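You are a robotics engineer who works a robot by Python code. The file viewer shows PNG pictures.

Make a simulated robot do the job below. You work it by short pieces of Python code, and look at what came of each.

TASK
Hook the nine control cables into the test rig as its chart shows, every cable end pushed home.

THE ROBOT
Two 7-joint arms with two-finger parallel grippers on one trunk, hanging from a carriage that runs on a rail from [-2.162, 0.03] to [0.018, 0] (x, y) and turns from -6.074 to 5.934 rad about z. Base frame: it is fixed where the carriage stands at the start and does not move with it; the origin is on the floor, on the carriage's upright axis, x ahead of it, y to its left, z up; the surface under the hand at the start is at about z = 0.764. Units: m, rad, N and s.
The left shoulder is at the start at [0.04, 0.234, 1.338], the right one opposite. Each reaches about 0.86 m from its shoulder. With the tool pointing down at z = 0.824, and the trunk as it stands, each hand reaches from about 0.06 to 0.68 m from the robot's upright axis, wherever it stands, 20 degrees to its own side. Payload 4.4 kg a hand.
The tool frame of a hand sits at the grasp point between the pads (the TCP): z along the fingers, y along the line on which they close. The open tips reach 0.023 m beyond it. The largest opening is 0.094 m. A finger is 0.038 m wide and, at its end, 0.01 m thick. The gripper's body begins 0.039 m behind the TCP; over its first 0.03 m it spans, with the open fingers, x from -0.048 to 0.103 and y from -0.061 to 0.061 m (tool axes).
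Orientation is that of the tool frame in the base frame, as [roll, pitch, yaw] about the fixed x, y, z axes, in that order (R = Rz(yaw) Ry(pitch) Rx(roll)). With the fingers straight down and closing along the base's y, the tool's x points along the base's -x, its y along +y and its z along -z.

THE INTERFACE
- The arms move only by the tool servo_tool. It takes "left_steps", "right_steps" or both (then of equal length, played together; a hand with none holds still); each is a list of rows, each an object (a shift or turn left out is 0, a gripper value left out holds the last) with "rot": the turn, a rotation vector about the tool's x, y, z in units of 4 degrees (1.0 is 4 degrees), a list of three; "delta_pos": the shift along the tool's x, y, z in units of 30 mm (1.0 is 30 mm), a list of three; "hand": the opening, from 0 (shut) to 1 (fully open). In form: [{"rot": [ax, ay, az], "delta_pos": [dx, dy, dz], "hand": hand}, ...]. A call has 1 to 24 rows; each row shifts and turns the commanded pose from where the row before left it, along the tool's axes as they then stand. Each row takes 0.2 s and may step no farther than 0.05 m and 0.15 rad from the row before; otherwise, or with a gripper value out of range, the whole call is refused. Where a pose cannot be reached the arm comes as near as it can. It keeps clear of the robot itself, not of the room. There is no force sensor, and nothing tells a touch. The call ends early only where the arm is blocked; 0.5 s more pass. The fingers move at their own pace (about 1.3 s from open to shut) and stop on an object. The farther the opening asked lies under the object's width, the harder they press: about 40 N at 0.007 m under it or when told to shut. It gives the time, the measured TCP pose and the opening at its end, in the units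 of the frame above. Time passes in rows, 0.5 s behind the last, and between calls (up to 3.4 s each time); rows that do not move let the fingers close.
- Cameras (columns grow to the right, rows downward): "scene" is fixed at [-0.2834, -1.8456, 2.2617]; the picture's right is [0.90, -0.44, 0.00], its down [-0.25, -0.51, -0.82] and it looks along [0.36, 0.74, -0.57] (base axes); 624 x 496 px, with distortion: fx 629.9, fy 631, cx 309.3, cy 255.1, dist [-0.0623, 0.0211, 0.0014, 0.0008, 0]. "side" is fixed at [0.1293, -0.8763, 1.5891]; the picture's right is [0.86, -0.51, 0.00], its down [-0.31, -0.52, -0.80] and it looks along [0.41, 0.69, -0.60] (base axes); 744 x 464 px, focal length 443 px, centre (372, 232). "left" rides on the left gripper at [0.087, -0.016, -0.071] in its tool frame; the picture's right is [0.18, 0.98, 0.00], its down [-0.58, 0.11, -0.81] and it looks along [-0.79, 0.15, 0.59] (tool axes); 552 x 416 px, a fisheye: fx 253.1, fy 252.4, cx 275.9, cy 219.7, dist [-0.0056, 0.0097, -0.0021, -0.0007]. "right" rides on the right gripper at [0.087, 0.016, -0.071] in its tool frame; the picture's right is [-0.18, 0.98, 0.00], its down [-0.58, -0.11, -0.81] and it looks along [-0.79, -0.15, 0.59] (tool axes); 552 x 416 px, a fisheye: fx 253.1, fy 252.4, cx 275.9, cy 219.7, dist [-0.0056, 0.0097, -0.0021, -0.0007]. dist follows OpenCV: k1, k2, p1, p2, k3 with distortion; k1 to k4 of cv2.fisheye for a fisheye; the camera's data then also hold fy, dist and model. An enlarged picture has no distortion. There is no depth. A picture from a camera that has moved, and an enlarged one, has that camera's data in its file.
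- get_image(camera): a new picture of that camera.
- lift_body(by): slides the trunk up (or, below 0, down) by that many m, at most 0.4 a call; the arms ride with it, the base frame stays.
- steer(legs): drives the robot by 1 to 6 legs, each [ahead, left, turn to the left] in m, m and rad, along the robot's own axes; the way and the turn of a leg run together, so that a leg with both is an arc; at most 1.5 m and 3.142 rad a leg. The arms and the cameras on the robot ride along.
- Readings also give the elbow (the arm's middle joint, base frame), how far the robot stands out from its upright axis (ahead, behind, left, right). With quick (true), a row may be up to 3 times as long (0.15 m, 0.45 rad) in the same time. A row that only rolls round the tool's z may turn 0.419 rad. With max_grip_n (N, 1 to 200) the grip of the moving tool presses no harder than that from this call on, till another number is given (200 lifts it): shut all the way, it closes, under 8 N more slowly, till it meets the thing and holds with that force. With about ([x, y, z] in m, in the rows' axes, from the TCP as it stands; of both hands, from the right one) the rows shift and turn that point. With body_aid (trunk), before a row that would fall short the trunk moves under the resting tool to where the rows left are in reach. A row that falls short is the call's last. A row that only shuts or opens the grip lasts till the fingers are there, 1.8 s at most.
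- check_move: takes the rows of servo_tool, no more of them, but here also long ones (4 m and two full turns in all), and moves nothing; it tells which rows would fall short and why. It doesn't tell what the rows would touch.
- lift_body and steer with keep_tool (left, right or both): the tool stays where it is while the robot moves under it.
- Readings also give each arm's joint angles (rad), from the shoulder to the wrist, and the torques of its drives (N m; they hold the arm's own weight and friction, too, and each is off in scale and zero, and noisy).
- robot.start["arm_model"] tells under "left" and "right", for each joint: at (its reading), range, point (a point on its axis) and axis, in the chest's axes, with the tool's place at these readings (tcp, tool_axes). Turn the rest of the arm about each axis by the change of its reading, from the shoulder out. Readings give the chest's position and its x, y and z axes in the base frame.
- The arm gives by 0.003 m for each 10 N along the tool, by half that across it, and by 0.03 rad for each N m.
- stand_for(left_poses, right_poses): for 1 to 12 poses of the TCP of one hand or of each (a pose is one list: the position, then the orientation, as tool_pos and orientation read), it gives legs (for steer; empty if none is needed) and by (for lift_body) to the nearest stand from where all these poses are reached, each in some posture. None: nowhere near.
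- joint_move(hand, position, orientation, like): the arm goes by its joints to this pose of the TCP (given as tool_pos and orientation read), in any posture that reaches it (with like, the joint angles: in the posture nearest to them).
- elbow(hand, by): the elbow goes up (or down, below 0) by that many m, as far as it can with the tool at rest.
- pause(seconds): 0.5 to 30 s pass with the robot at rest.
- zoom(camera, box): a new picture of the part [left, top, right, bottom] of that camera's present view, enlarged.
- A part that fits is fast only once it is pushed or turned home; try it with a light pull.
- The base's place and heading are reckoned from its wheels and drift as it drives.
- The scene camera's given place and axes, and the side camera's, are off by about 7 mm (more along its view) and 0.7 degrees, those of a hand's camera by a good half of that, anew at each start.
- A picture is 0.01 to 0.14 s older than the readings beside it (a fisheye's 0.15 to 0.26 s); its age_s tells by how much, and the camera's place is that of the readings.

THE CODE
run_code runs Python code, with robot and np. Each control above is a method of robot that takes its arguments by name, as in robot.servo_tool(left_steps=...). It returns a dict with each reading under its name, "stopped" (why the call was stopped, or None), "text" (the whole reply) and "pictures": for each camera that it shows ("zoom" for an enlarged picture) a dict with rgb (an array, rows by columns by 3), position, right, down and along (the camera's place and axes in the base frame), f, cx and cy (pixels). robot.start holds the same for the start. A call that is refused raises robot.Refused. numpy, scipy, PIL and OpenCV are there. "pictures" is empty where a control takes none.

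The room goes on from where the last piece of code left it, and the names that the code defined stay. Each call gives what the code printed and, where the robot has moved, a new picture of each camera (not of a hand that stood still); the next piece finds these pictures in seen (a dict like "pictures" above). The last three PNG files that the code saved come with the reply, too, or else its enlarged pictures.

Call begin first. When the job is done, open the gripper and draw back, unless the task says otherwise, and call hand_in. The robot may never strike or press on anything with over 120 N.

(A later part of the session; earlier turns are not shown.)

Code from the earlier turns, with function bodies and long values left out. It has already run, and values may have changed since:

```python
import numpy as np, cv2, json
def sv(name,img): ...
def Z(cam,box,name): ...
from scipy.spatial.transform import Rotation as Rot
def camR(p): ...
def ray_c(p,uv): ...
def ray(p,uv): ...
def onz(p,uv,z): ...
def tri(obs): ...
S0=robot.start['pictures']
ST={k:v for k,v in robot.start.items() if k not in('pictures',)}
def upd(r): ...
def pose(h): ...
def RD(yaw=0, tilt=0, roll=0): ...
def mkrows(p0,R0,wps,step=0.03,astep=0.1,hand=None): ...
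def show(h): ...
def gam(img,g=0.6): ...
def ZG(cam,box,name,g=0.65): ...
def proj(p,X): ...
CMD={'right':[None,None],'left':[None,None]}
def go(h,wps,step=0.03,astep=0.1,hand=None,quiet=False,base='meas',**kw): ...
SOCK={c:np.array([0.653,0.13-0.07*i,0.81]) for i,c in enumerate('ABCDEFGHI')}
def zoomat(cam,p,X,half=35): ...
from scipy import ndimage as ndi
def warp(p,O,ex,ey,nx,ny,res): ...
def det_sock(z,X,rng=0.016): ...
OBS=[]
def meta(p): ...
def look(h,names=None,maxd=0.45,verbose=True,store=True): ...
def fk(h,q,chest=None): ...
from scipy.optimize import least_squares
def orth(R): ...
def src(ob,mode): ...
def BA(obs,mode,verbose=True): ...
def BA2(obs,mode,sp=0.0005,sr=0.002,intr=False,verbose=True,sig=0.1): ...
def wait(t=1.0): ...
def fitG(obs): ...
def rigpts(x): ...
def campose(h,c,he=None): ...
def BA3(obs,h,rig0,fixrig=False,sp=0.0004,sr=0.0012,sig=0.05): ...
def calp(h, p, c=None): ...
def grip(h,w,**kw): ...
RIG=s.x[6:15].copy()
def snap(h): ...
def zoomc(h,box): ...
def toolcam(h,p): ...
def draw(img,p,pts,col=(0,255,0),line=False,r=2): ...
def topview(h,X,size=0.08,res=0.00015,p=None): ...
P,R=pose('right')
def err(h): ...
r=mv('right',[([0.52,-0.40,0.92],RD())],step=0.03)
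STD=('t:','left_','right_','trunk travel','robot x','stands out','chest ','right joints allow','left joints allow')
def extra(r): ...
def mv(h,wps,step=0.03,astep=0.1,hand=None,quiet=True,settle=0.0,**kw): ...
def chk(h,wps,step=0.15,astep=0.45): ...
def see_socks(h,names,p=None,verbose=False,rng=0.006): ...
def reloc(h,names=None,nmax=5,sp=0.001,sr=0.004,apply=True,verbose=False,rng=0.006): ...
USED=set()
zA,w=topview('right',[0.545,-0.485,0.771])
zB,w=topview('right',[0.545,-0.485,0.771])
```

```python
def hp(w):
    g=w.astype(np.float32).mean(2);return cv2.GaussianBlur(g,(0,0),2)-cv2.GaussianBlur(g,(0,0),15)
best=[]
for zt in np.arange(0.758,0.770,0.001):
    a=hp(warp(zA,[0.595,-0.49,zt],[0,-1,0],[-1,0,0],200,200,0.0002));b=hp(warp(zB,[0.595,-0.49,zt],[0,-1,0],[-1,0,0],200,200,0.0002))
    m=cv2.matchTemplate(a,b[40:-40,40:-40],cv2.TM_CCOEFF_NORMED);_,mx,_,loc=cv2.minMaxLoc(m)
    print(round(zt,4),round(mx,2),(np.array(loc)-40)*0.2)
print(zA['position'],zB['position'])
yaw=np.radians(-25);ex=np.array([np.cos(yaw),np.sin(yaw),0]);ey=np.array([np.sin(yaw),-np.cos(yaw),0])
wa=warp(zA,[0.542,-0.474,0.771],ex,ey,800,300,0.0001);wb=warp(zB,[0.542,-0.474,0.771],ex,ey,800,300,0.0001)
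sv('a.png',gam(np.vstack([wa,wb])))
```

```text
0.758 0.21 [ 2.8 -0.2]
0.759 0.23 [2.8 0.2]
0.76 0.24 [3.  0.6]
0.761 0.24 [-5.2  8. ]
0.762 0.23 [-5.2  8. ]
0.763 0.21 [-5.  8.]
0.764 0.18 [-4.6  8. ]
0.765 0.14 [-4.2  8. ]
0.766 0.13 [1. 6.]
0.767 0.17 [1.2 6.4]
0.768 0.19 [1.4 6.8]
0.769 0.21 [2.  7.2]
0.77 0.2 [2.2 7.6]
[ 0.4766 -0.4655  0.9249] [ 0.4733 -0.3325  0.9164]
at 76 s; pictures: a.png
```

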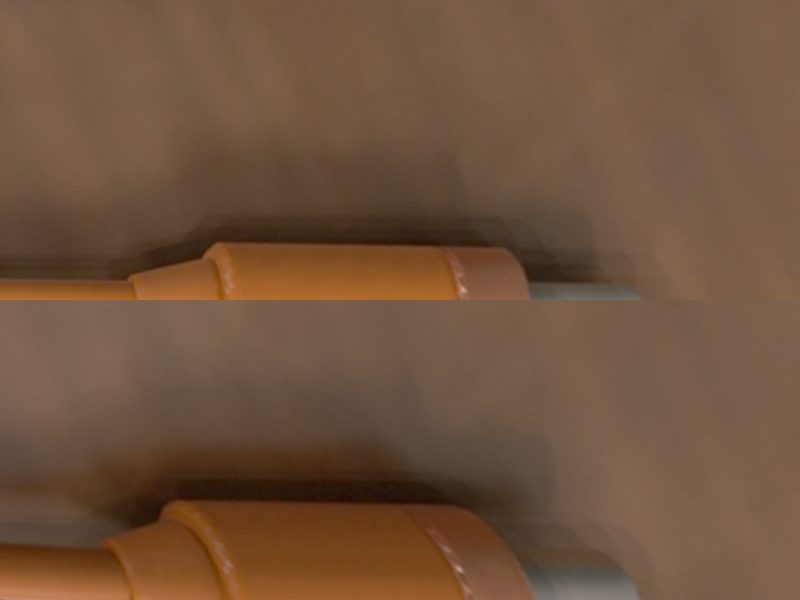

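```python
print(tri([(zA,(206,498)),(zB,(398,410))]))
print('tip~',tri([(zA,(240,388)),(zB,(311,334))]))
# plug geometry: s measured back from the tip
GEO=np.array([0.003,0.014,0.0070,0.020,0.0070,0.043,0.0052,0.0034,0.052])  # rpin,Lpin,rcol,s_col,rbody,s_body,rcone0,rcone1,s_cone
def dirv(yaw,pit): return np.array([np.cos(yaw)*np.cos(pit),np.sin(yaw)*np.cos(pit),np.sin(pit)])
def plug_samples(C,T,a,g):
    # returns list of (X, X+tangent, label)
    v=C-T;vp=v-(v@a)*a;D=np.linalg.norm(vp);e1=vp/D;e2=np.cross(a,e1);out=[]
    sc=-(v@a)  # camera's s
    def pt(s,r,ph): return T-a*s+r*(np.cos(ph)*e1+np.sin(ph)*e2)
    def side(s0,s1,r0,r1,n,lab):
        for sg in(1,-1):
            for f in np.linspace(0.12,0.88,n):
                s=s0+(s1-s0)*f;r=r0+(r1-r0)*f;k=(r1-r0)/(s1-s0)
                ph=sg*np.arccos(np.clip((r+k*(sc-s))/D,-1,1))
                out.append((pt(s,r,ph),pt(s+1e-4,r+k*1e-4,ph),lab))
    def arc(s,r,n,lab,lim=1.25):
        for ph in np.linspace(-lim,lim,n): out.append((pt(s,r,ph),pt(s,r,ph+0.01),lab))
    side(0.0005,g[1]*0.55,g[0],g[0],6,'pin');arc(0,g[0]-0.0002,9,'tip',1.1)
    side(g[1],g[3],g[2],g[2],4,'col');arc(g[1],g[2]-0.0001,14,'colf')
    side(g[3],g[5],g[4],g[4],12,'body');arc(g[3],g[4],12,'colr')
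    side(g[5]+0.002,g[8],g[6]+(g[7]-g[6])*0.002/(g[8]-g[5]),g[7],5,'cone')
    return out
def edge_search(p,samples,rng_px,img=None):
    X=np.array([s[0] for s in samples]);X2=np.array([s[1] for s in samples])
    u=proj(p,X);t=proj(p,X2)-u;t/=np.linalg.norm(t,axis=1,keepdims=True);n=np.c_[-t[:,1],t[:,0]]
    if '_f' not in p: p['_f']=cv2.GaussianBlur((p['rgb'].astype(np.float32)/255)**0.6,(0,0),0.8)
    ds=np.arange(-rng_px,rng_px+0.01,0.25);prof=0
    for k in(-2,-1,0,1,2):
        q=u[:,None]+ds[None,:,None]*n[:,None]+k*t[:,None]
        prof=prof+cv2.remap(p['_f'],q[...,0].astype(np.float32),q[...,1].astype(np.float32),cv2.INTER_LINEAR)/5
    gr=ndi.gaussian_filter1d(prof,3,axis=1,order=1)
    lum=gr.mean(2,keepdims=True);mag=np.sqrt((lum**2).sum(2)+6*((gr-lum)**2).sum(2))
    i=(mag*np.exp(-0.5*(ds/(rng_px*0.9))**2)).argmax(1);H,W=p['rgb'].shape[:2]
    ok=(u[:,0]>3)&(u[:,0]<W-4)&(u[:,1]>3)&(u[:,1]<H-4)&(i>0)&(i<len(ds)-1)&(mag[np.arange(len(i)),i]>0.0012)
    return u+ds[i][:,None]*n,n,ok
def fitplug(pics,x0,prior,rngs=(12,6,3,2),geo=False,vis=None,labs=None):
    x=np.r_[x0,GEO] if geo else np.array(x0,float);xi=x.copy()
    pr=np.r_[prior,np.ones(9)*0.002] if geo else np.array(prior)
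    S=lambda p,x:plug_samples(np.array(p['position']),x[:3],dirv(x[3],x[4]),x[5:] if geo else GEO)
    for rg in rngs:
        E=[]
        for p in pics:
            sm=S(p,x);q,n,ok=edge_search(p,sm,rg)
            if vis: ok&=vis(p,np.array([s[0] for s in sm]))
            if labs: ok&=np.array([s[2] in labs for s in sm])
            E.append((q,n,ok))
        def res(x):
            o=[((proj(p,np.array([s[0] for s in S(p,x)]))-q)*n).sum(1)[ok] for p,(q,n,ok) in zip(pics,E)]
            e=np.concatenate(o);c=max(0.5,rg/5)
            return np.r_[np.sign(e)*np.sqrt(np.log1p((e/c)**2)),(x-xi)/pr]
        s=least_squares(res,x,x_scale=0.001,max_nfev=25);x=s.x
    e=np.concatenate([((proj(p,np.array([s[0] for s in S(p,x)]))-q)*n).sum(1)[ok] for p,(q,n,ok) in zip(pics,E)])
    ims=[]
    for p,(q,n,ok) in zip(pics,E):
        im=gam(p['rgb']).copy();X=np.array([s[0] for s in S(p,x)]);draw(im,p,X[ok],(0,255,0),r=1)
        if (~ok).any(): draw(im,p,X[~ok],(255,0,0),r=1)
        ims.append(im)
    try: sd=np.sqrt(np.diag(np.linalg.inv(s.jac.T@s.jac)))
    except: sd=None
    return x,dict(n=len(e),inl=int((np.abs(e)<1).sum()),med=round(float(np.median(np.abs(e))),2),sd=sd),ims
T0=tri([(zA,(240,388)),(zB,(311,334))])[0]
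x,info,ims=fitplug([zA,zB],np.r_[T0,np.radians(-25),0],[.005,.005,.005,.2,.1],geo=True,rngs=(12,8,5,3,2))
print(x,info);sv('a.png',np.hstack(ims))
```

```text
(array([ 0.5902, -0.5185,  0.7614]), [0.0001, 0.0001])
tip~ (array([ 0.5569, -0.4986,  0.7681]), [0.0001, 0.0001])
[ 0.5575 -0.4992  0.7675 -0.4552  0.0004  0.003   0.0133  0.0064  0.0203  0.0065  0.043   0.0051  0.0027  0.0518] {'n': 178, 'inl': 178, 'med': 0.02, 'sd': array([0.    , 0.    , 0.0001, 0.0009, 0.0017, 0.    , 0.0001, 0.    , 0.0001, 0.    , 0.0019, 0.0005, 0.0005, 0.0019])}
at 76 s; pictures: a.png
```

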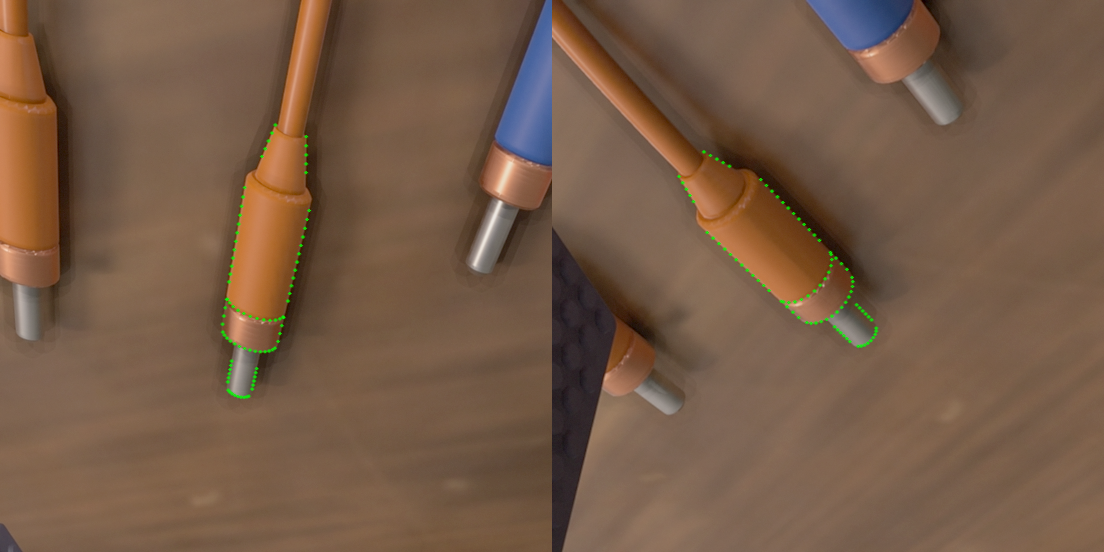

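```python
GEO=x[5:].copy();GEO[2]=0.0065;ZT=0.761;ZP=0.7675
def fkall(h,q):
    m=robot.start['arm_model'][h]; T=np.eye(4);pts=[]
    ca=np.array(ST['chest axes']).T;cp=np.array(ST['chest position'])
    for i in range(7):
        pt=np.array(m['point'][i]);pts.append(cp+ca@(T[:3,:3]@pt+T[:3,3]))
        Ri=Rot.from_rotvec(np.array(m['axis'][i])/np.linalg.norm(m['axis'][i])*(q[i]-m['at'][i])).as_matrix()
        Ti=np.eye(4);Ti[:3,:3]=Ri;Ti[:3,3]=pt-Ri@pt;T=T@Ti
    return pts
q0=np.array(ST['left_joint angles'])
path=[q0,[0.55,0.17,-0.45,1.55,0.42,-1.87,0.4],[0.3,0.12,-0.3,1.8,0.28,-1.87,0.3],[0.0,0.1,-0.2,2.0,0.18,-1.87,0.2],[-0.3,0.08,-0.1,2.15,0.1,-1.8,0.1],[-0.6,0.06,0,2.2,0,-1.6,0],[-0.75,0.05,0,2.0,0,-1.25,0]]
for q in path:
    P,R=fk('left',q);pts=fkall('left',q);print('elbow',pts[3],'wrist',pts[5],'tcp',P,'z',R[:,2].round(2),'x',R[:,0].round(2))
```

```text
elbow [0.3146 0.3001 1.0945] wrist [0.6006 0.1574 1.164 ] tcp [0.6005 0.1575 1.002 ] z [-0.  0. -1.] x [-1. -0.  0.]
elbow [0.2573 0.2836 1.0395] wrist [0.5388 0.1509 1.14  ] tcp [0.5518 0.1404 0.9789] z [ 0.08 -0.07 -0.99] x [-0.99  0.08 -0.09]
elbow [0.1779 0.2693 0.994 ] wrist [0.4644 0.1691 1.1157] tcp [0.4878 0.1509 0.9565] z [ 0.14 -0.11 -0.98] x [-0.99  0.07 -0.15]
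elbow [0.0698 0.2649 0.9682] wrist [0.3727 0.1932 1.0685] tcp [0.3868 0.178  0.9078] z [ 0.09 -0.09 -0.99] x [-0.99  0.06 -0.09]
elbow [-0.0415  0.2605  0.9754] wrist [0.2779 0.2196 1.0327] tcp [0.2837 0.2106 0.871 ] z [ 0.04 -0.06 -1.  ] x [-1.    0.04 -0.04]
elbow [-0.1461  0.2561  1.0152] wrist [0.1801 0.2462 0.9932] tcp [0.1802 0.2543 0.8314] z [ 0.    0.05 -1.  ] x [-1.    0.03  0.  ]
elbow [-0.1929  0.2524  1.0464] wrist [0.1061 0.2471 0.9139] tcp [0.1062 0.2531 0.752 ] z [ 0.    0.04 -1.  ] x [-1.    0.03  0.  ]
at 76 s; pictures: none, as the robot has not moved
```

```python
def jm(h,P,R,like=None):
    kw={} if like is None else {'like':[float(a) for a in like]}
    r=upd(robot.joint_move(hand=h,position=[float(a) for a in P],orientation=Rot.from_matrix(orth(R)).as_euler('xyz').tolist(),**kw));extra(r)
    CMD[h]=[np.array(P,float),orth(R)];return r
for q in path[1:]:
    P,R=fk('left',q);r=jm('left',P,R,q)
    print(ST['t'],r['stopped'],ST['left_joint angles'],ST['left_elbow'],ST['left_tool_pos'],ST['stands out'])
    if r['stopped'] or ST['left_elbow'][1]>0.315: break
```

```text
77.1 None [0.555, 0.178, -0.459, 1.56, 0.433, -1.874, 0.412] [0.2591, 0.2879, 1.0372] [0.5522, 0.1404, 0.9793] [0.597, 0.094, 0.359, 0.568]
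78.3 None [0.298, 0.122, -0.302, 1.798, 0.281, -1.862, 0.304] [0.178, 0.2687, 0.9932] [0.4889, 0.1509, 0.9516] [0.576, 0.094, 0.333, 0.568]
79.6 None [-0.002, 0.106, -0.201, 2.004, 0.188, -1.868, 0.206] [0.0708, 0.2694, 0.968] [0.3871, 0.1796, 0.9054] [0.577, 0.094, 0.327, 0.568]
81.0 None [-0.298, 0.089, -0.101, 2.147, 0.11, -1.791, 0.103] [-0.0429, 0.2628, 0.9694] [0.2859, 0.2119, 0.8658] [0.576, 0.107, 0.319, 0.568]
82.3 None [-0.599, 0.073, -0.007, 2.197, 0.005, -1.593, 0.016] [-0.1453, 0.2613, 1.0131] [0.1825, 0.2563, 0.8285] [0.576, 0.21, 0.317, 0.568]
83.5 None [-0.745, 0.058, -0.003, 1.995, 0.0, -1.25, 0.01] [-0.1879, 0.2575, 1.0421] [0.1085, 0.2541, 0.7476] [0.576, 0.258, 0.317, 0.568]
at 83 s; pictures: scene, left, side
```

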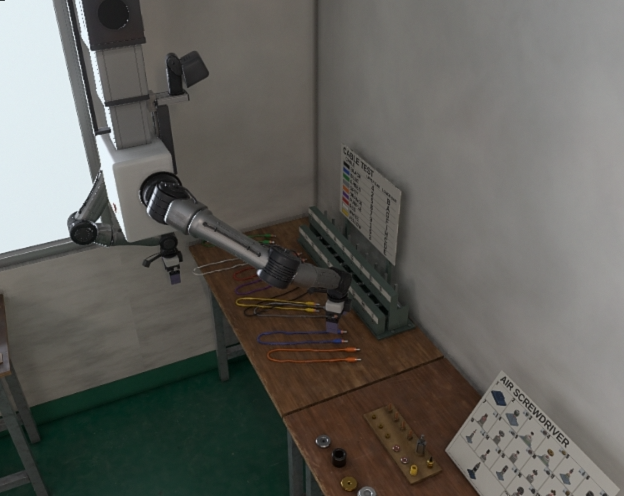

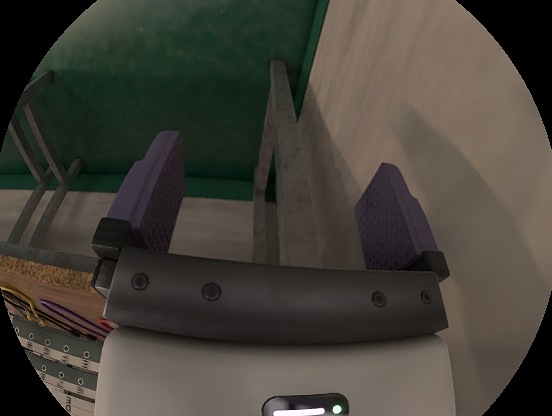

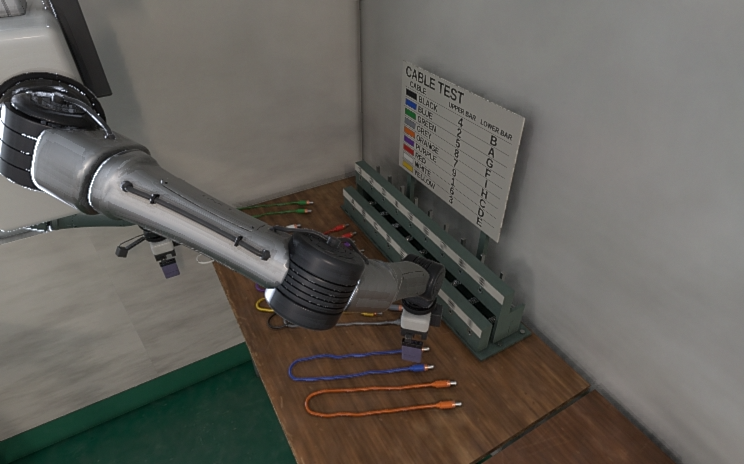

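```python
mv('right',[([0.50,-0.40,0.93],RD(-30)),([0.42,-0.38,1.10],RD(-20))],settle=0.5,quiet=False)
q=np.array(ST['right_joint angles']);print(q)
q2=q.copy();q2[4]+=np.pi;q2[5]*=-1;q2[6]+=np.pi
print(q2,fk('right',q2)[0],fk('right',q)[0],fk('right',(q+q2)/2)[0])
r=jm('right',*CMD['right'],q2);print(r['stopped'],ST['right_joint angles'],ST['right_elbow'],err('right'))
```

```text
right at [ 0.42 -0.38  1.1 ] err [-1.4 -3.2  1.1] [ 0.03 -0.19 -0.32] w 0.0938
[ 1.41   1.295 -1.627  2.066 -1.712  1.403 -2.004]
[ 1.41    1.295  -1.627   2.066   1.4296 -1.403   1.1376] [ 0.4189 -0.3806  1.1001] [ 0.4189 -0.3806  1.1001] [ 0.5315 -0.2681  1.2357]
None [1.351, 1.29, -1.559, 2.066, 1.419, -1.426, 1.14] [0.1704, -0.5859, 1.313] (array([ 0. , -0.3, -0.8]), array([-0.23, -0.04, -0.2 ]))
at 91 s; pictures: scene, right, side
```

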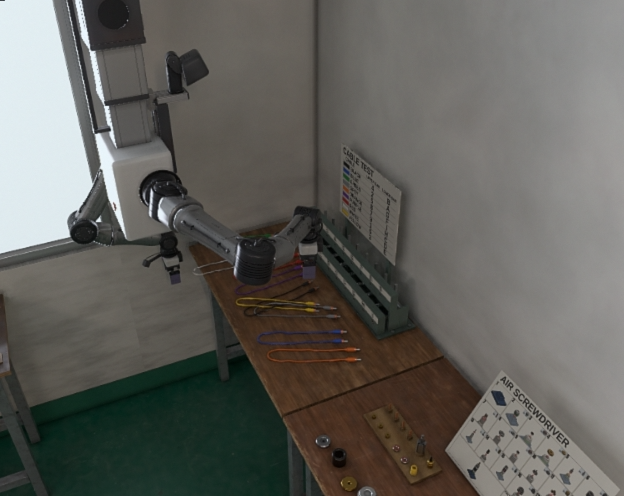

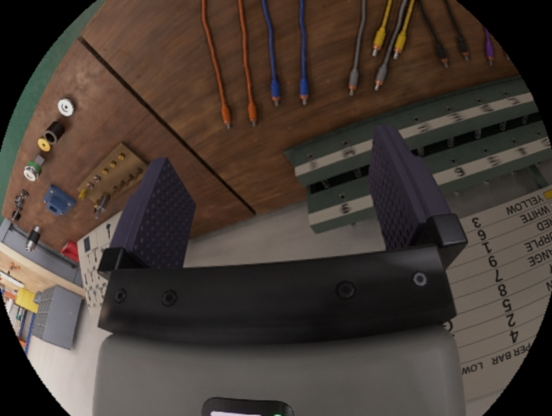

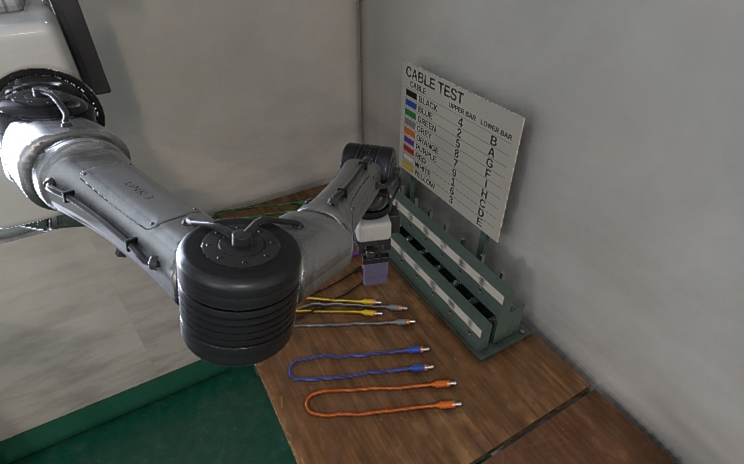

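```python
r=upd(robot.steer(legs=[[0,0,0.35]]));extra(r);print(r['stopped'],ST['robot x, y, heading'],ST['left_tool_pos'],ST['left_elbow'],ST['right_tool_pos'])
r=upd(robot.lift_body(by=-0.12));extra(r);wait(1);print(ST['text'])
CMD['right']=list(pose('right'));CMD['left']=list(pose('left'))
```

```text
None [-0.0009, 0.0012, 0.355] [0.0154, 0.2763, 0.7476] [-0.2652, 0.1745, 1.0479] [0.5257, -0.2126, 1.0996]
t: 95.8
left_tool_pos: [0.0135, 0.2746, 0.6283]
left_orientation: [3.104, 0.001, -2.823]
left_grip_width: 0.0941
left_joint angles: [-0.742, 0.056, -0.005, 1.981, -0.002, -1.239, 0.01]
left_joint torques: [-5.51, -0.51, -0.7, 7.36, -0.35, 0.43, -0.35]
left_elbow: [-0.2682, 0.1777, 0.9241]
right_tool_pos: [0.5242, -0.213, 0.9806]
right_orientation: [-3.14, 0.002, 3.141]
right_grip_width: 0.0938
right_joint angles: [1.351, 1.29, -1.557, 2.066, 1.419, -1.426, 1.138]
right_joint torques: [13.25, 2.18, 8.64, 3.7, -0.04, -0.29, 0.17]
right_elbow: [0.3586, -0.4915, 1.1919]
trunk travel left (down, up): [-0.36, 0.41]
robot x, y, heading: [-0.0009, 0.0012, 0.355]
stands out: [0.474, 0.257, 0.316, 0.656]
chest position: [-0.0003, -0.0005, 1.2235]
chest axes: [[0.939, 0.3438, 0.0], [-0.3438, 0.939, 0.0], [0.0, 0.0, 1.0]]
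at 96 s; pictures: scene, right, left, side
```

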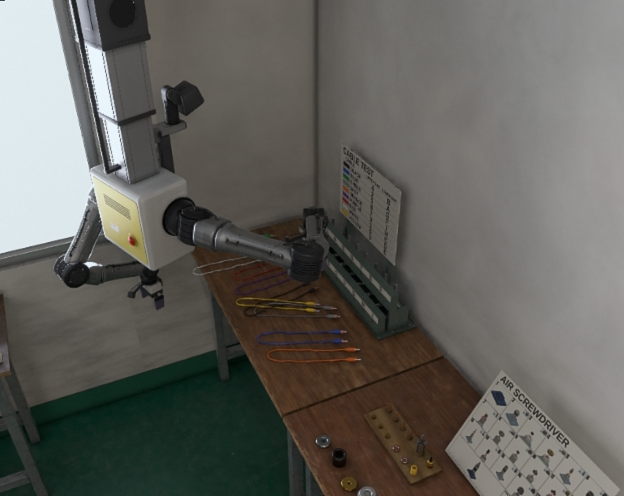

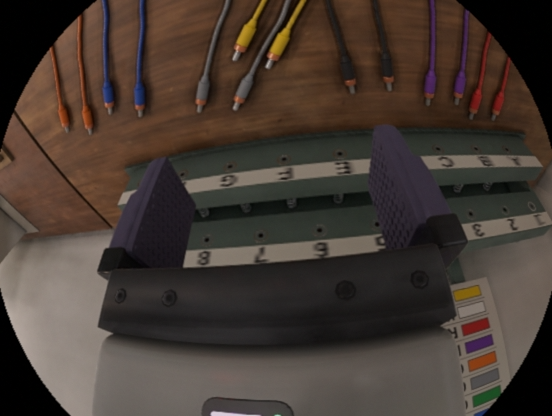

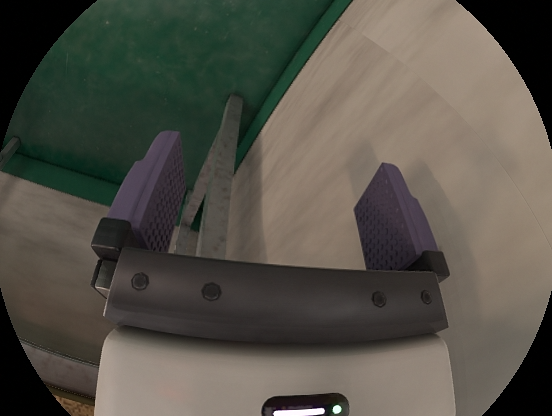

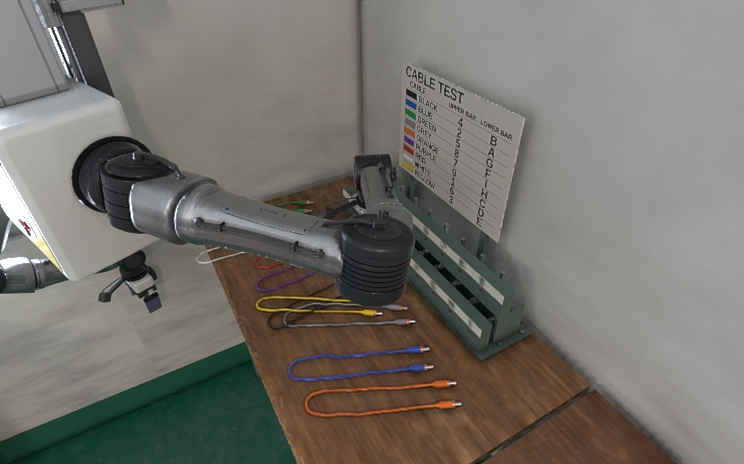

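```python
OBS1=OBS[:];OBS.clear()
def look2(h,maxd=0.3,rng=0.012):
    p=snap(h);names=[n for n in SOCK if n not in USED and np.linalg.norm(SOCK[n]-p['position'])<maxd and (SOCK[n]-p['position'])[0]/np.linalg.norm(SOCK[n]-p['position'])>0.4]
    D=see_socks(h,names,p,rng=rng)
    OBS.append(dict(h=h,tcp=pose(h),cmd=[c.copy() for c in CMD[h]],d=D));print(list(D),ST[h+'_joint angles'],ST[h+'_elbow'])
for P,R in [([0.56,-0.2,0.96],RD(0,10)),([0.58,-0.05,0.94],RD(0,10)),([0.59,0.10,0.95],RD(0,10)),([0.56,0.08,0.87],RD(10,0)),([0.56,-0.1,0.87],RD(0,0)),([0.57,-0.3,0.94],RD(0,10)),([0.58,-0.40,0.94],RD(10,10)),([0.57,-0.42,0.86],RD(0,0))]:
    t=chk('right',[(P,R)])
    if 'every row' not in t: print(P,t); continue
    mv('right',[(P,R)],settle=1);look2('right')
G=fitG(OBS)
for ob in OBS: ob['cmd']=G(ob['cmd'])
CMD['right']=G(CMD['right'])
sv('a.png',np.zeros((8,8,3),np.uint8))
```

```text
['D', 'E', 'F', 'G', '6', '7'] [1.307, 1.236, -1.564, 2.019, 1.218, -1.321, 1.187] [0.3757, -0.4783, 1.1805]
['A', 'B', 'C', 'D', 'E', '3', '4', '5'] [1.311, 0.84, -1.569, 1.833, 1.176, -1.396, 1.386] [0.4558, -0.354, 1.1517]
['A', 'B', 'C', '1', '2', '3'] [1.346, 0.45, -1.559, 1.522, 1.196, -1.45, 1.449] [0.4855, -0.2166, 1.1447]
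['A', 'B', 'D'] [1.229, 0.469, -1.595, 1.482, 1.276, -1.367, 1.227] [0.4758, -0.2297, 1.1091]
['B', 'D', 'E'] [1.171, 0.911, -1.574, 1.766, 1.26, -1.307, 1.248] [0.434, -0.3868, 1.1262]
['E', 'F', 'G', 'H', 'I', '5', '7', '8', '9'] [1.232, 1.422, -1.548, 1.936, 1.26, -1.19, 0.93] [0.3207, -0.5229, 1.189]
['G', 'H', 'I', '8', '9'] [1.189, 1.559, -1.531, 1.775, 1.415, -1.079, 0.438] [0.2786, -0.5457, 1.2096]
['F', 'H', 'I'] [1.068, 1.438, -1.597, 1.574, 1.492, -1.045, 0.504] [0.3089, -0.5259, 1.1857]
G [ 0.2875  0.525  -0.4875] [ 0.0106 -0.1664  0.0776] 1.3421478761678702
at 115 s; pictures: scene, right, side, a.png
```

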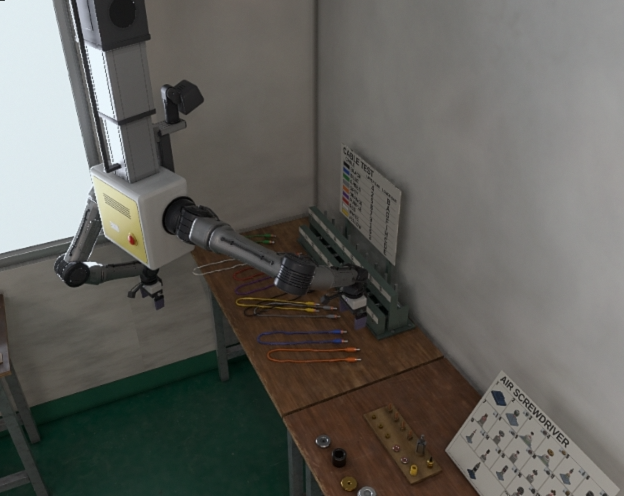

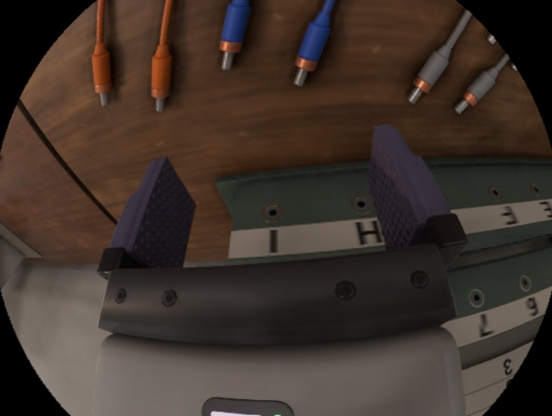

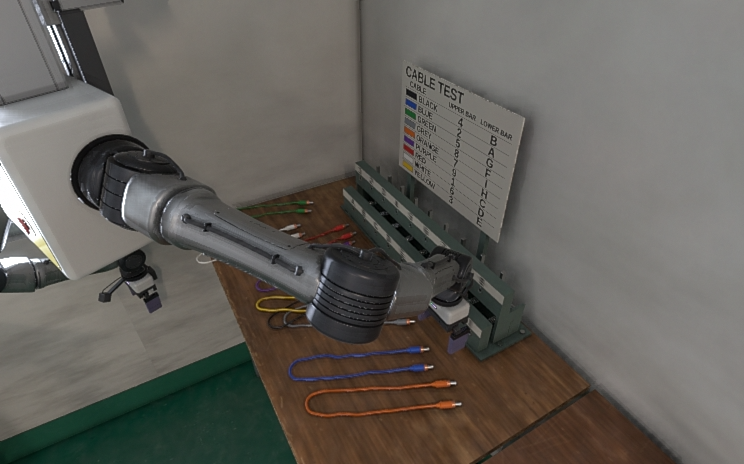

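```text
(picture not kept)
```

```python
def BA4(obs,h,rig0,sp=0.0005,sr=0.0015,sig=0.05):
    x0=np.r_[rig0,np.zeros(6*len(obs))]
    def res(x):
        S=rigpts(x[:9]);o=[]
        for k,ob in enumerate(obs):
            e=x[9+6*k:15+6*k];P,R=campose(h,[ob['cmd'][0]+e[:3],Rot.from_rotvec(e[3:]).as_matrix()@ob['cmd'][1]])
            for n,d in ob['d'].items(): o.append(np.cross(d,R.T@(S[n]-P)))
        e=x[9:].reshape(-1,6)
        w=np.array([.02,.02,.02,.05,.0001,.0001,.0001,.0001,.001])
        return np.r_[np.concatenate(o)*1000/sig,(x[:9]-rig0)/w,e[:,:3].ravel()/sp,e[:,3:].ravel()/sr]
    s=least_squares(res,x0,x_scale=0.001);N=sum(len(ob['d']) for ob in obs)
    print('rms',(sig*np.sqrt((s.fun[:3*N]**2).sum()/(2*N))).round(3),'rig',s.x[:9],'d',(s.x[:9]-rig0)*1000)
    e=s.x[9:].reshape(-1,6);print(np.c_[e[:,:3]*1000,np.degrees(e[:,3:])].round(2))
    return s
s=BA4(OBS,'right',RIG)
RIG1=RIG.copy();RIG=s.x[:9].copy();SOCK.update(rigpts(RIG))
for n in 'AI19': print(n,SOCK[n])
```

```text
rms 0.016 rig [ 0.6499 -0.1513  0.8052 -0.0127  0.07    0.0451  0.034   0.08   -0.0015] d [ 0.0128 -0.4662  0.0903 -0.2     0.0819 -0.0386  0.0473  0.1132  0.4232]
[[ 0.93  0.35  0.19  0.04 -0.06 -0.01]
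 [ 0.58 -0.3  -0.36  0.06 -0.01 -0.02]
 [-0.12 -0.08 -0.62  0.04  0.01 -0.04]
 [-0.85 -0.1  -0.08  0.14  0.03 -0.21]
 [-0.27 -0.51 -0.28  0.05  0.02 -0.08]
 [-0.08 -0.61  0.66 -0.14  0.02  0.15]
 [-0.52 -0.07  0.07  0.04  0.08 -0.03]
 [ 0.34  1.31  0.43 -0.06 -0.02  0.15]]
A [0.6535 0.1287 0.8047]
I [ 0.6464 -0.4314  0.8056]
1 [0.699  0.1622 0.8847]
9 [ 0.6919 -0.3978  0.8855]
at 115 s; pictures: none, as the robot has not moved
```

```python
H='right'
def gmask(w):
    m=np.zeros((416,552),np.uint8);cv2.circle(m,(276,220),272,1,-1)
    cv2.fillPoly(m,[np.array([[92,262],[460,238],[470,416],[90,416]])],0)
    tc=toolcam(H,S0[H])
    for sy in(1,-1):
        c=[[x,sy*y,z] for x in(-0.021,0.021) for y,z in((w/2-0.002,0.025),(w/2+0.012,0.025),(w/2-0.002,-0.04),(w/2+0.024,-0.04),(w/2+0.017,0.005))]
        cv2.fillConvexPoly(m,cv2.convexHull(proj(tc,c).astype(np.int32)),0)
    return m
def mosaic(pics,xr=(0.16,0.72),yr=(-0.66,0.40),res=0.001,z=0.764,grid=True):
    ys=np.arange(yr[1],yr[0],-res);xs=np.arange(xr[1],xr[0],-res);Y,X=np.meshgrid(ys,xs)
    P=np.c_[X.ravel(),Y.ravel(),np.full(X.size,z)];out=np.zeros(X.shape+(3,),np.uint8);best=np.zeros(X.shape)
    for p in pics:
        uv=proj(p,P).reshape(X.shape+(2,)).astype(np.float32)
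        im=cv2.remap(p['rgb'],uv[...,0],uv[...,1],cv2.INTER_CUBIC)
        m=p.get('mask',np.ones(p['rgb'].shape[:2],np.uint8));mm=cv2.remap(m,uv[...,0],uv[...,1],cv2.INTER_NEAREST)
        d=P-p['position'];w=(mm.ravel()*((d@p['along'])>0)*np.sqrt(p['f'])/np.linalg.norm(d,axis=1)**3).reshape(X.shape)
        s=w>best;out[s]=im[s];best[s]=w[s]
    out=gam(out,0.7).copy()
    if grid:
        for y in np.arange(-0.7,0.45,0.1):
            u=int(round((yr[1]-y)/res));out[::6,max(0,min(u,out.shape[1]-1))]=(0,255,255);cv2.putText(out,'%.1f'%y,(u+2,out.shape[0]-4),0,0.4,(0,255,255),1)
        for x in np.arange(0.2,0.75,0.1):
            v=int(round((xr[1]-x)/res))
            if 0<=v<out.shape[0]: out[v,::6]=(0,255,255);cv2.putText(out,'%.1f'%x,(2,v-2),0,0.4,(0,255,255),1)
        for n,Xs in SOCK.items(): cv2.putText(out,n,(int((yr[1]-Xs[1])/res)-5,int((xr[1]-Xs[0])/res)+(0 if n.isalpha() else 0)),0,0.5,(255,255,0),1)
    return out
def snapm():
    p=snap(H);p['mask']=gmask(ST[H+'_grip_width']);return p
def survey(ys=(-0.42,-0.15,0.12),x=0.36,z=1.03,tilt=-20,**k):
    pics=[]
    if abs(CMD[H][0][1]-ys[-1])<abs(CMD[H][0][1]-ys[0]): ys=ys[::-1]
    for y in ys:
        mv(H,[([x,y,z],RD(0,tilt))],step=0.045,astep=0.13,settle=0.6);pics.append(snapm())
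    m=mosaic(pics,**k);sv('m.png',m);return pics
mv(H,[([0.54,-0.42,0.97],RD())])
print(chk(H,[([0.36,-0.42,1.03],RD(0,-20)),([0.36,0.12,1.03],RD(0,-20))]))
pics=survey()
```

```text
every row is in reach
at 123 s; pictures: scene, right, side, m.png
```

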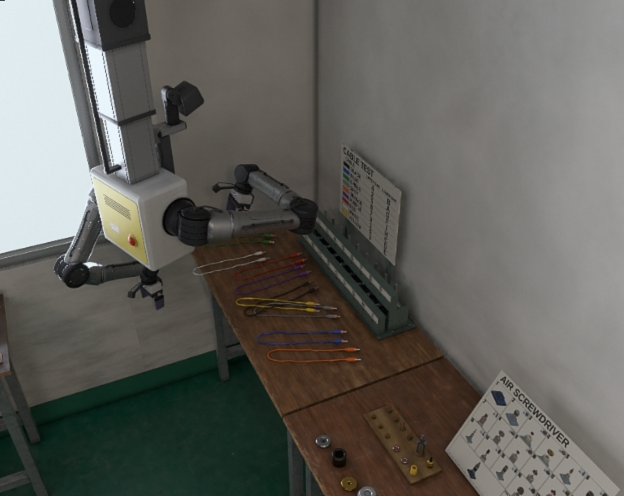

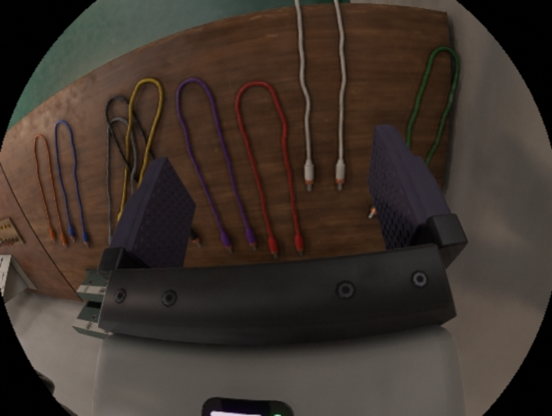

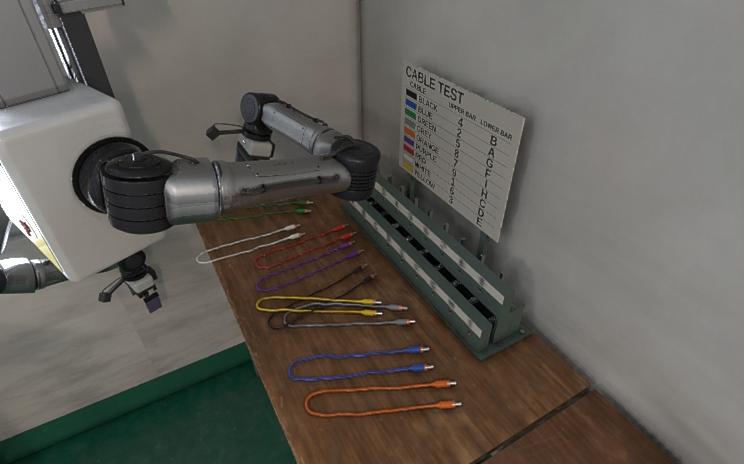

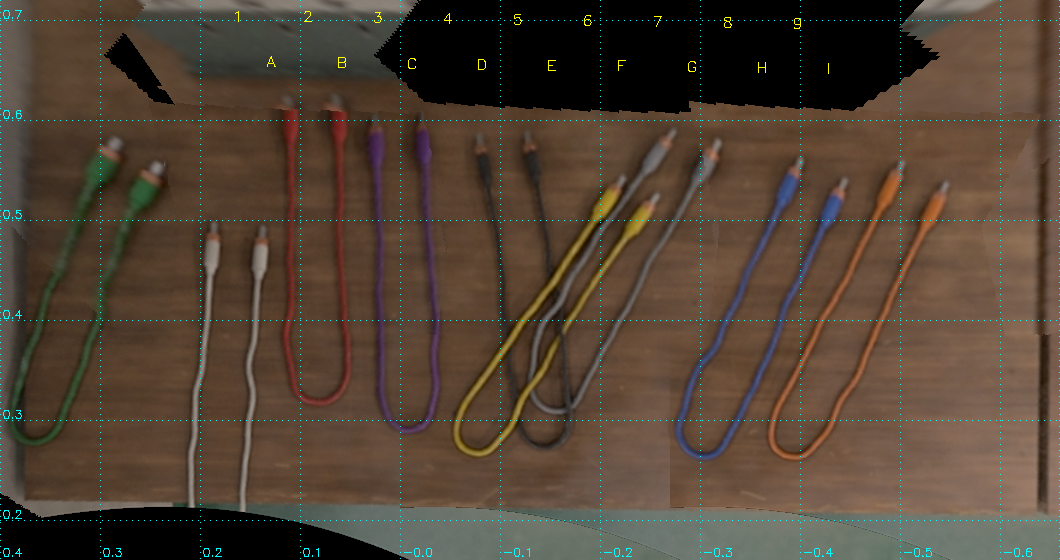

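```python
def coarse(p,x0,rng=0.01,yaws=np.arange(-18,19,3),pits=(0,),vis=None):
    f=cv2.GaussianBlur((p['rgb'].astype(np.float32)/255)**0.6,(0,0),1.5)
    gx=cv2.Sobel(f,cv2.CV_32F,1,0)/8;gy=cv2.Sobel(f,cv2.CV_32F,0,1)/8
    def tr(g): l=g.mean(2,keepdims=True);return np.concatenate([l,1.4*(g-l)],2)
    gx,gy=tr(gx),tr(gy);Jxx,Jxy,Jyy=(gx*gx).sum(2),(gx*gy).sum(2),(gy*gy).sum(2)
    C=np.array(p['position']);d=np.linalg.norm(x0[:3]-C);R=int(rng/d*p['f'])+1;pad=R+600
    E=[]
    for k in range(12):
        c,s_=np.cos(k*np.pi/12),np.sin(k*np.pi/12)
        e=np.sqrt(np.maximum(c*c*Jxx+2*c*s_*Jxy+s_*s_*Jyy,0))-0.7*np.sqrt(np.maximum(s_*s_*Jxx-2*c*s_*Jxy+c*c*Jyy,0))
        E.append(np.pad(cv2.GaussianBlur(np.clip(e,0,0.012),(0,0),1.2),pad))
    best=(-1,)
    for pi_ in pits:
      for dy in yaws:
        a0=dirv(x0[3],x0[4]);a=dirv(x0[3]+np.radians(dy),x0[4]+np.radians(pi_));M=x0[:3]-a0*0.022;T=M+a*0.022
        sm=plug_samples(C,T,a,GEO);X=np.array([s[0] for s in sm]);X2=np.array([s[1] for s in sm])
        u=proj(p,X);t=proj(p,X2)-u;k=np.round(np.arctan2(t[:,0],-t[:,1])/(np.pi/12)).astype(int)%12
        ok=vis(p,X) if vis else np.ones(len(X),bool)
        acc=np.zeros((2*R+1,2*R+1),np.float32)
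        for (uu,vv),kk in zip(np.round(u[ok]).astype(int)+pad,k[ok]): acc+=E[kk][vv-R:vv+R+1,uu-R:uu+R+1]
        acc/=ok.sum();j,i=np.unravel_index(acc.argmax(),acc.shape)
        if acc[j,i]>best[0]: best=(acc[j,i],M,a,proj(p,M)[0]+[i-R,j-R],dy,pi_)
    sc,M,a,uv,dy,pi_=best;M=onz(p,uv,M[2])
    return np.r_[M+a*0.022,x0[3]+np.radians(dy),x0[4]+np.radians(pi_)],sc
def fingers_vis(c,w):
    def vis(p,X):
        P,R=c;Xt=(X-P)@R;Ct=(np.array(p['position'])-P)@R;ok=np.ones(len(X),bool)
        for f in np.linspace(0,0.75,151):
            q=Xt+f*(Ct-Xt)
            ok&=~((np.abs(q[:,0])<0.0197)&(q[:,2]<0.0236)&(q[:,2]>-0.06)&(np.abs(q[:,1])>w/2-0.0008)&(np.abs(q[:,1])<w/2+0.017))
            ok&=~((q[:,2]<-0.036)&(q[:,0]<0.035))
        return ok
    return vis
SG=0.039;ZG_=ZT+0.002+0.023
def findplug(T,yaw,rng=0.01,yr=18,zs=0.0015):
    x0=np.r_[T[0],T[1],T[2] if len(T)>2 else ZP,np.radians(yaw),0];p=snap(H);M=x0[:3]-dirv(x0[3],0)*0.025
    z=calp(H,zoomat(H,p,M,half=int((0.028+rng)/np.linalg.norm(M-p['position'])*253)))
    vis=fingers_vis(CMD[H],ST[H+'_grip_width'])
    x1,sc=coarse(z,x0,rng,np.arange(-yr,yr+1,3),vis=vis)
    x,info,ims=fitplug([z],x1,[.003,.003,zs,.1,.08],rngs=(6,4,2.5,2),vis=vis)
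    print('plug',x[:3],np.degrees(x[3:]).round(1),'score',round(float(sc),4),info['inl'],'/',info['n'],info['med'])
    return x,info,ims[0]
def over(T,yaw,dz=0.06,w=0.034,back=0.0,**k):
    a=dirv(np.radians(yaw),0);P=np.r_[T[:2],ZG_+dz]-a*(SG+back)
    return mv(H,[(P,RD(yaw))],hand=w/0.094,settle=0.6,**k)
mv(H,[([0.45,-0.2,1.0],RD()),([0.50,-0.46,0.92],RD(-25))],step=0.045,hand=0.034/0.094)
over([0.5575,-0.4992],-26);reloc(H)
x,info,im=findplug([0.556,-0.502],-22);sv('a.png',im)
```

```text
reloc ['I', 'H'] [ 0.45 -0.39  0.4 ] [-0.27  0.07  0.03] rms 0.014
plug [ 0.5575 -0.5001  0.7669] [-26.1   0.5] score 0.0114 89 / 89 0.02
at 128 s; pictures: scene, right, side, a.png
```

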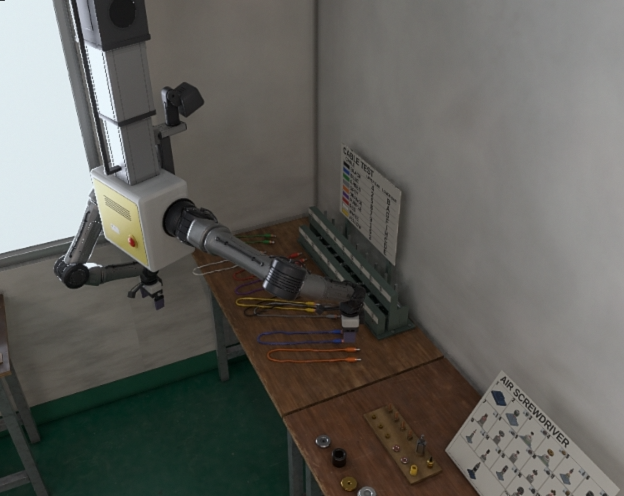

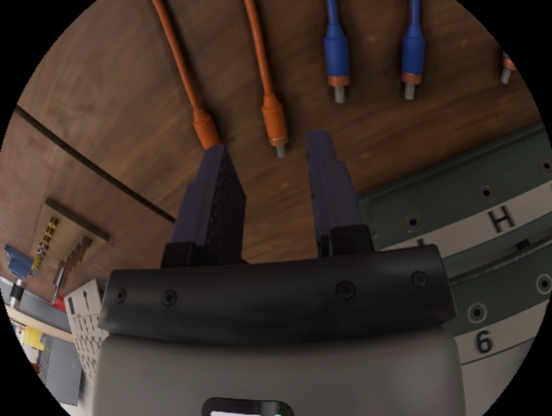

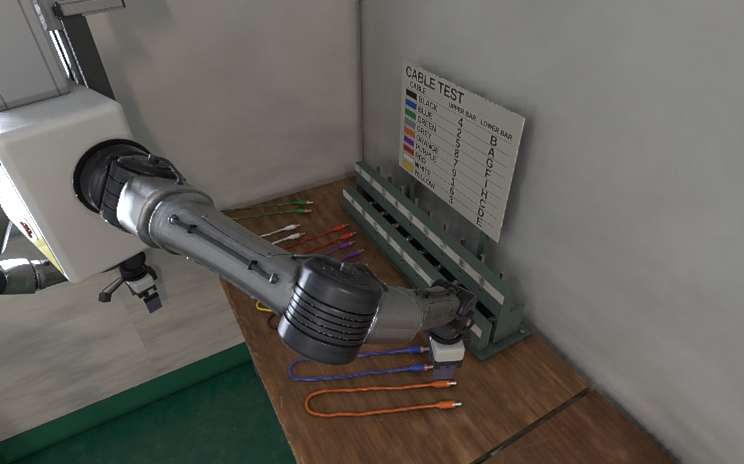

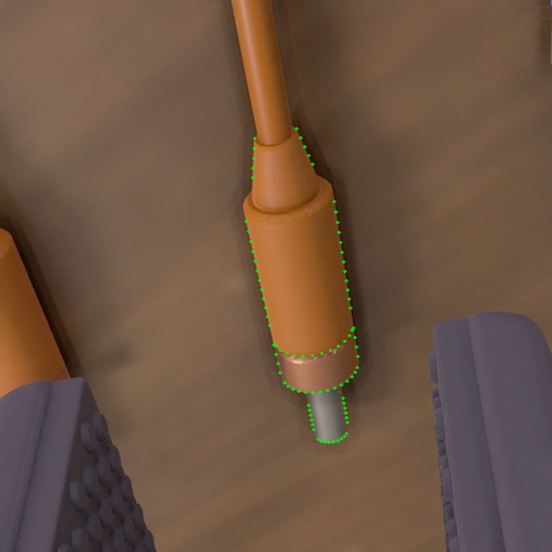

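```python
TOOLX=None
def inhand(x0=None,rng=0.0,closed=True,sv_=None,prior=None):
    # plug pose in tool frame, expressed in a flipped frame F=diag(-1,1,-1): x ahead, z up
    F=np.diag([-1.,1,-1]);c=[np.zeros(3),F]
    if x0 is None: x0=np.array([SG,0,-(ZG_-ZP),0,0.])
    p=calp(H,robot.get_image(camera=H)['pictures'][H],c);M=x0[:3]-dirv(x0[3],x0[4])*0.028
    z=calp(H,zoomat(H,p,M,half=52),c)
    w=max(ST[H+'_grip_width'],0.0125);vis=fingers_vis(c,w)
    x1=x0
    if rng: x1,sc=coarse(z,x0,rng,(0,) if closed else (-4,-2,0,2,4),pits=(-4,0,4),vis=vis)
    x,info,ims=fitplug([z],x1,prior or [.002,.001,.0015,.03,.05],rngs=(10,6,4,2.5,2),vis=vis)
    print('inhand mm',(x[:3]*1000).round(2),np.degrees(x[3:]).round(2),info['inl'],'/',info['n'],info['med'],'w',ST[H+'_grip_width'],'sd',(info['sd'][:3]*1000).round(2))
    return x,info,ims[0],z
def descend(x,dz=0.0):
    yaw=np.degrees(x[3]);a=dirv(x[3],0);M=x[:3]-dirv(x[3],x[4])*SG
    P=np.r_[M[:2],max(ZG_,M[2]+0.0185-0.002)+dz]
    mv(H,[(P+[0,0,0.03],RD(yaw))]);return mv(H,[(P,RD(yaw))],step=0.012,settle=0.6)
descend(x);print(err(H))
xa,info,im1,_=inhand(rng=0.003,closed=False)
grip(H,0);wait(0.6)
xb,info,im2,_=inhand(xa*[1,0,1,0,1])
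sv('a.png',np.hstack([im1,im2]))
```

```text
(array([-0.8208,  0.9124,  0.5   ]), array([0.24, 0.01, 0.19]))
inhand mm [ 39.57   0.08 -18.83] [-0.1  0.6] 89 / 89 0.2 w 0.0333 sd [0.1  0.02 0.07]
inhand mm [ 39.91  -0.11 -18.91] [0.1  1.06] 17 / 18 0.03 w 0.0113 sd [0.39 0.08 0.15]
at 132 s; pictures: scene, right, side, a.png
```

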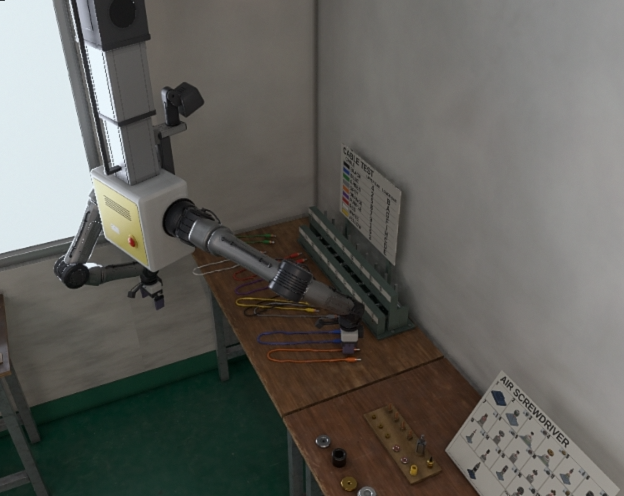

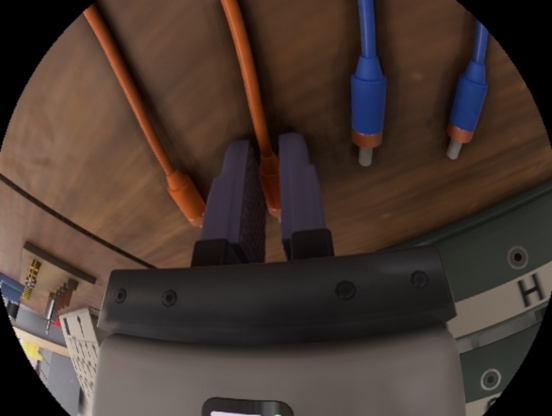

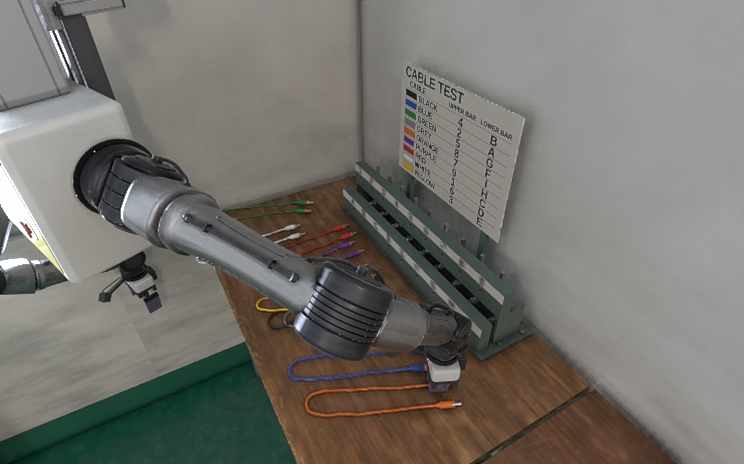

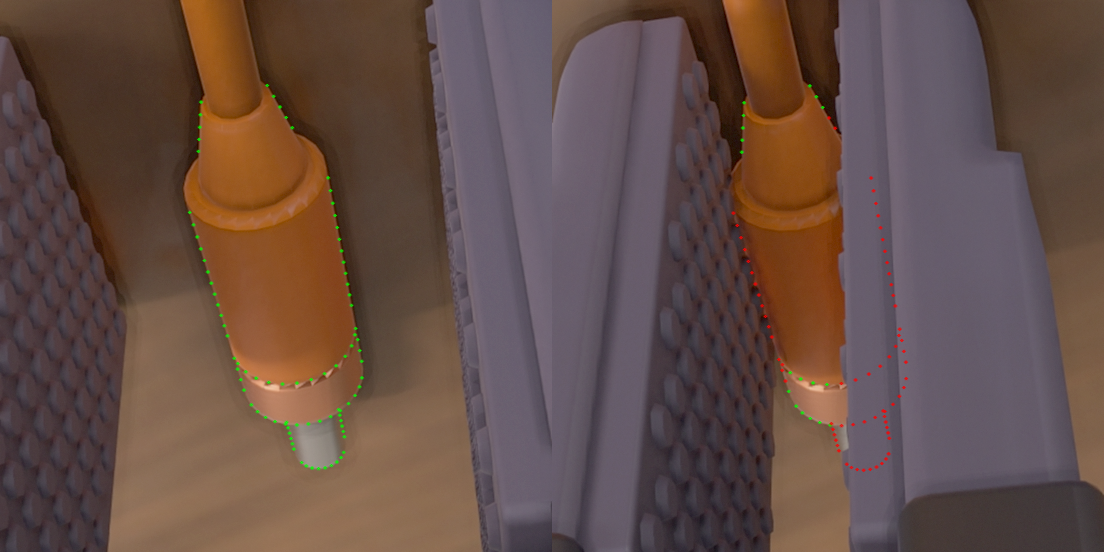

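```python
HOLD=xa*[1,0,1,0,1]
def pose_for(n,gap,hold=None,dy=0,dz=0):
    hold=HOLD if hold is None else hold
    yaw=np.degrees(RIG[3]);R=RD(yaw,-np.degrees(hold[4]));a=dirv(RIG[3],0);l=np.array([-a[1],a[0],0])
    T=SOCK[n]-a*gap+l*dy+[0,0,dz]
    return T-R@np.diag([-1.,1,-1])@hold[:3],R
P,R=CMD[H];mv(H,[(P+[0,0,0.06],R)],step=0.015,settle=0.5)
xb,info,im2,_=inhand(HOLD)
P,R=pose_for('I',0.03);mv(H,[(P+[0,0,0.02],R)],step=0.02);mv(H,[pose_for('I',0.012)],step=0.012,settle=0.8)
reloc(H,['H','G','F','8','7'],verbose=True)
xb,info,im3,_=inhand(HOLD)
sv('a.png',np.hstack([im2,im3]))
ps=robot.get_image(camera='side')['pictures']['side'];zs=zoomat('side',ps,SOCK['I'],40);sv('b.png',gam(zs['rgb']))
```

```text
inhand mm [ 39.35   0.3  -18.77] [ 0.34 -0.27] 19 / 19 0.2 w 0.0113 sd [0.48 0.09 0.19]
H True [ 0.     -0.8578  0.2458] {'sa': 1.27, 'sb': 0.17, 'r': np.float64(3.51), 'e': np.float64(0.04)}
G True [ 0.     -1.198  -0.1257] {'sa': 1.33, 'sb': 0.158, 'r': np.float64(3.47), 'e': np.float64(0.04)}
reloc ['H', 'G'] [-0.59  0.51 -0.12] [0.27 0.02 0.01] rms 0.016
inhand mm [ 40.9   -0.42 -19.82] [-0.14  0.88] 19 / 19 0.12 w 0.0113 sd [0.43 0.07 0.17]
at 137 s; pictures: scene, right, side, a.png, b.png
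```

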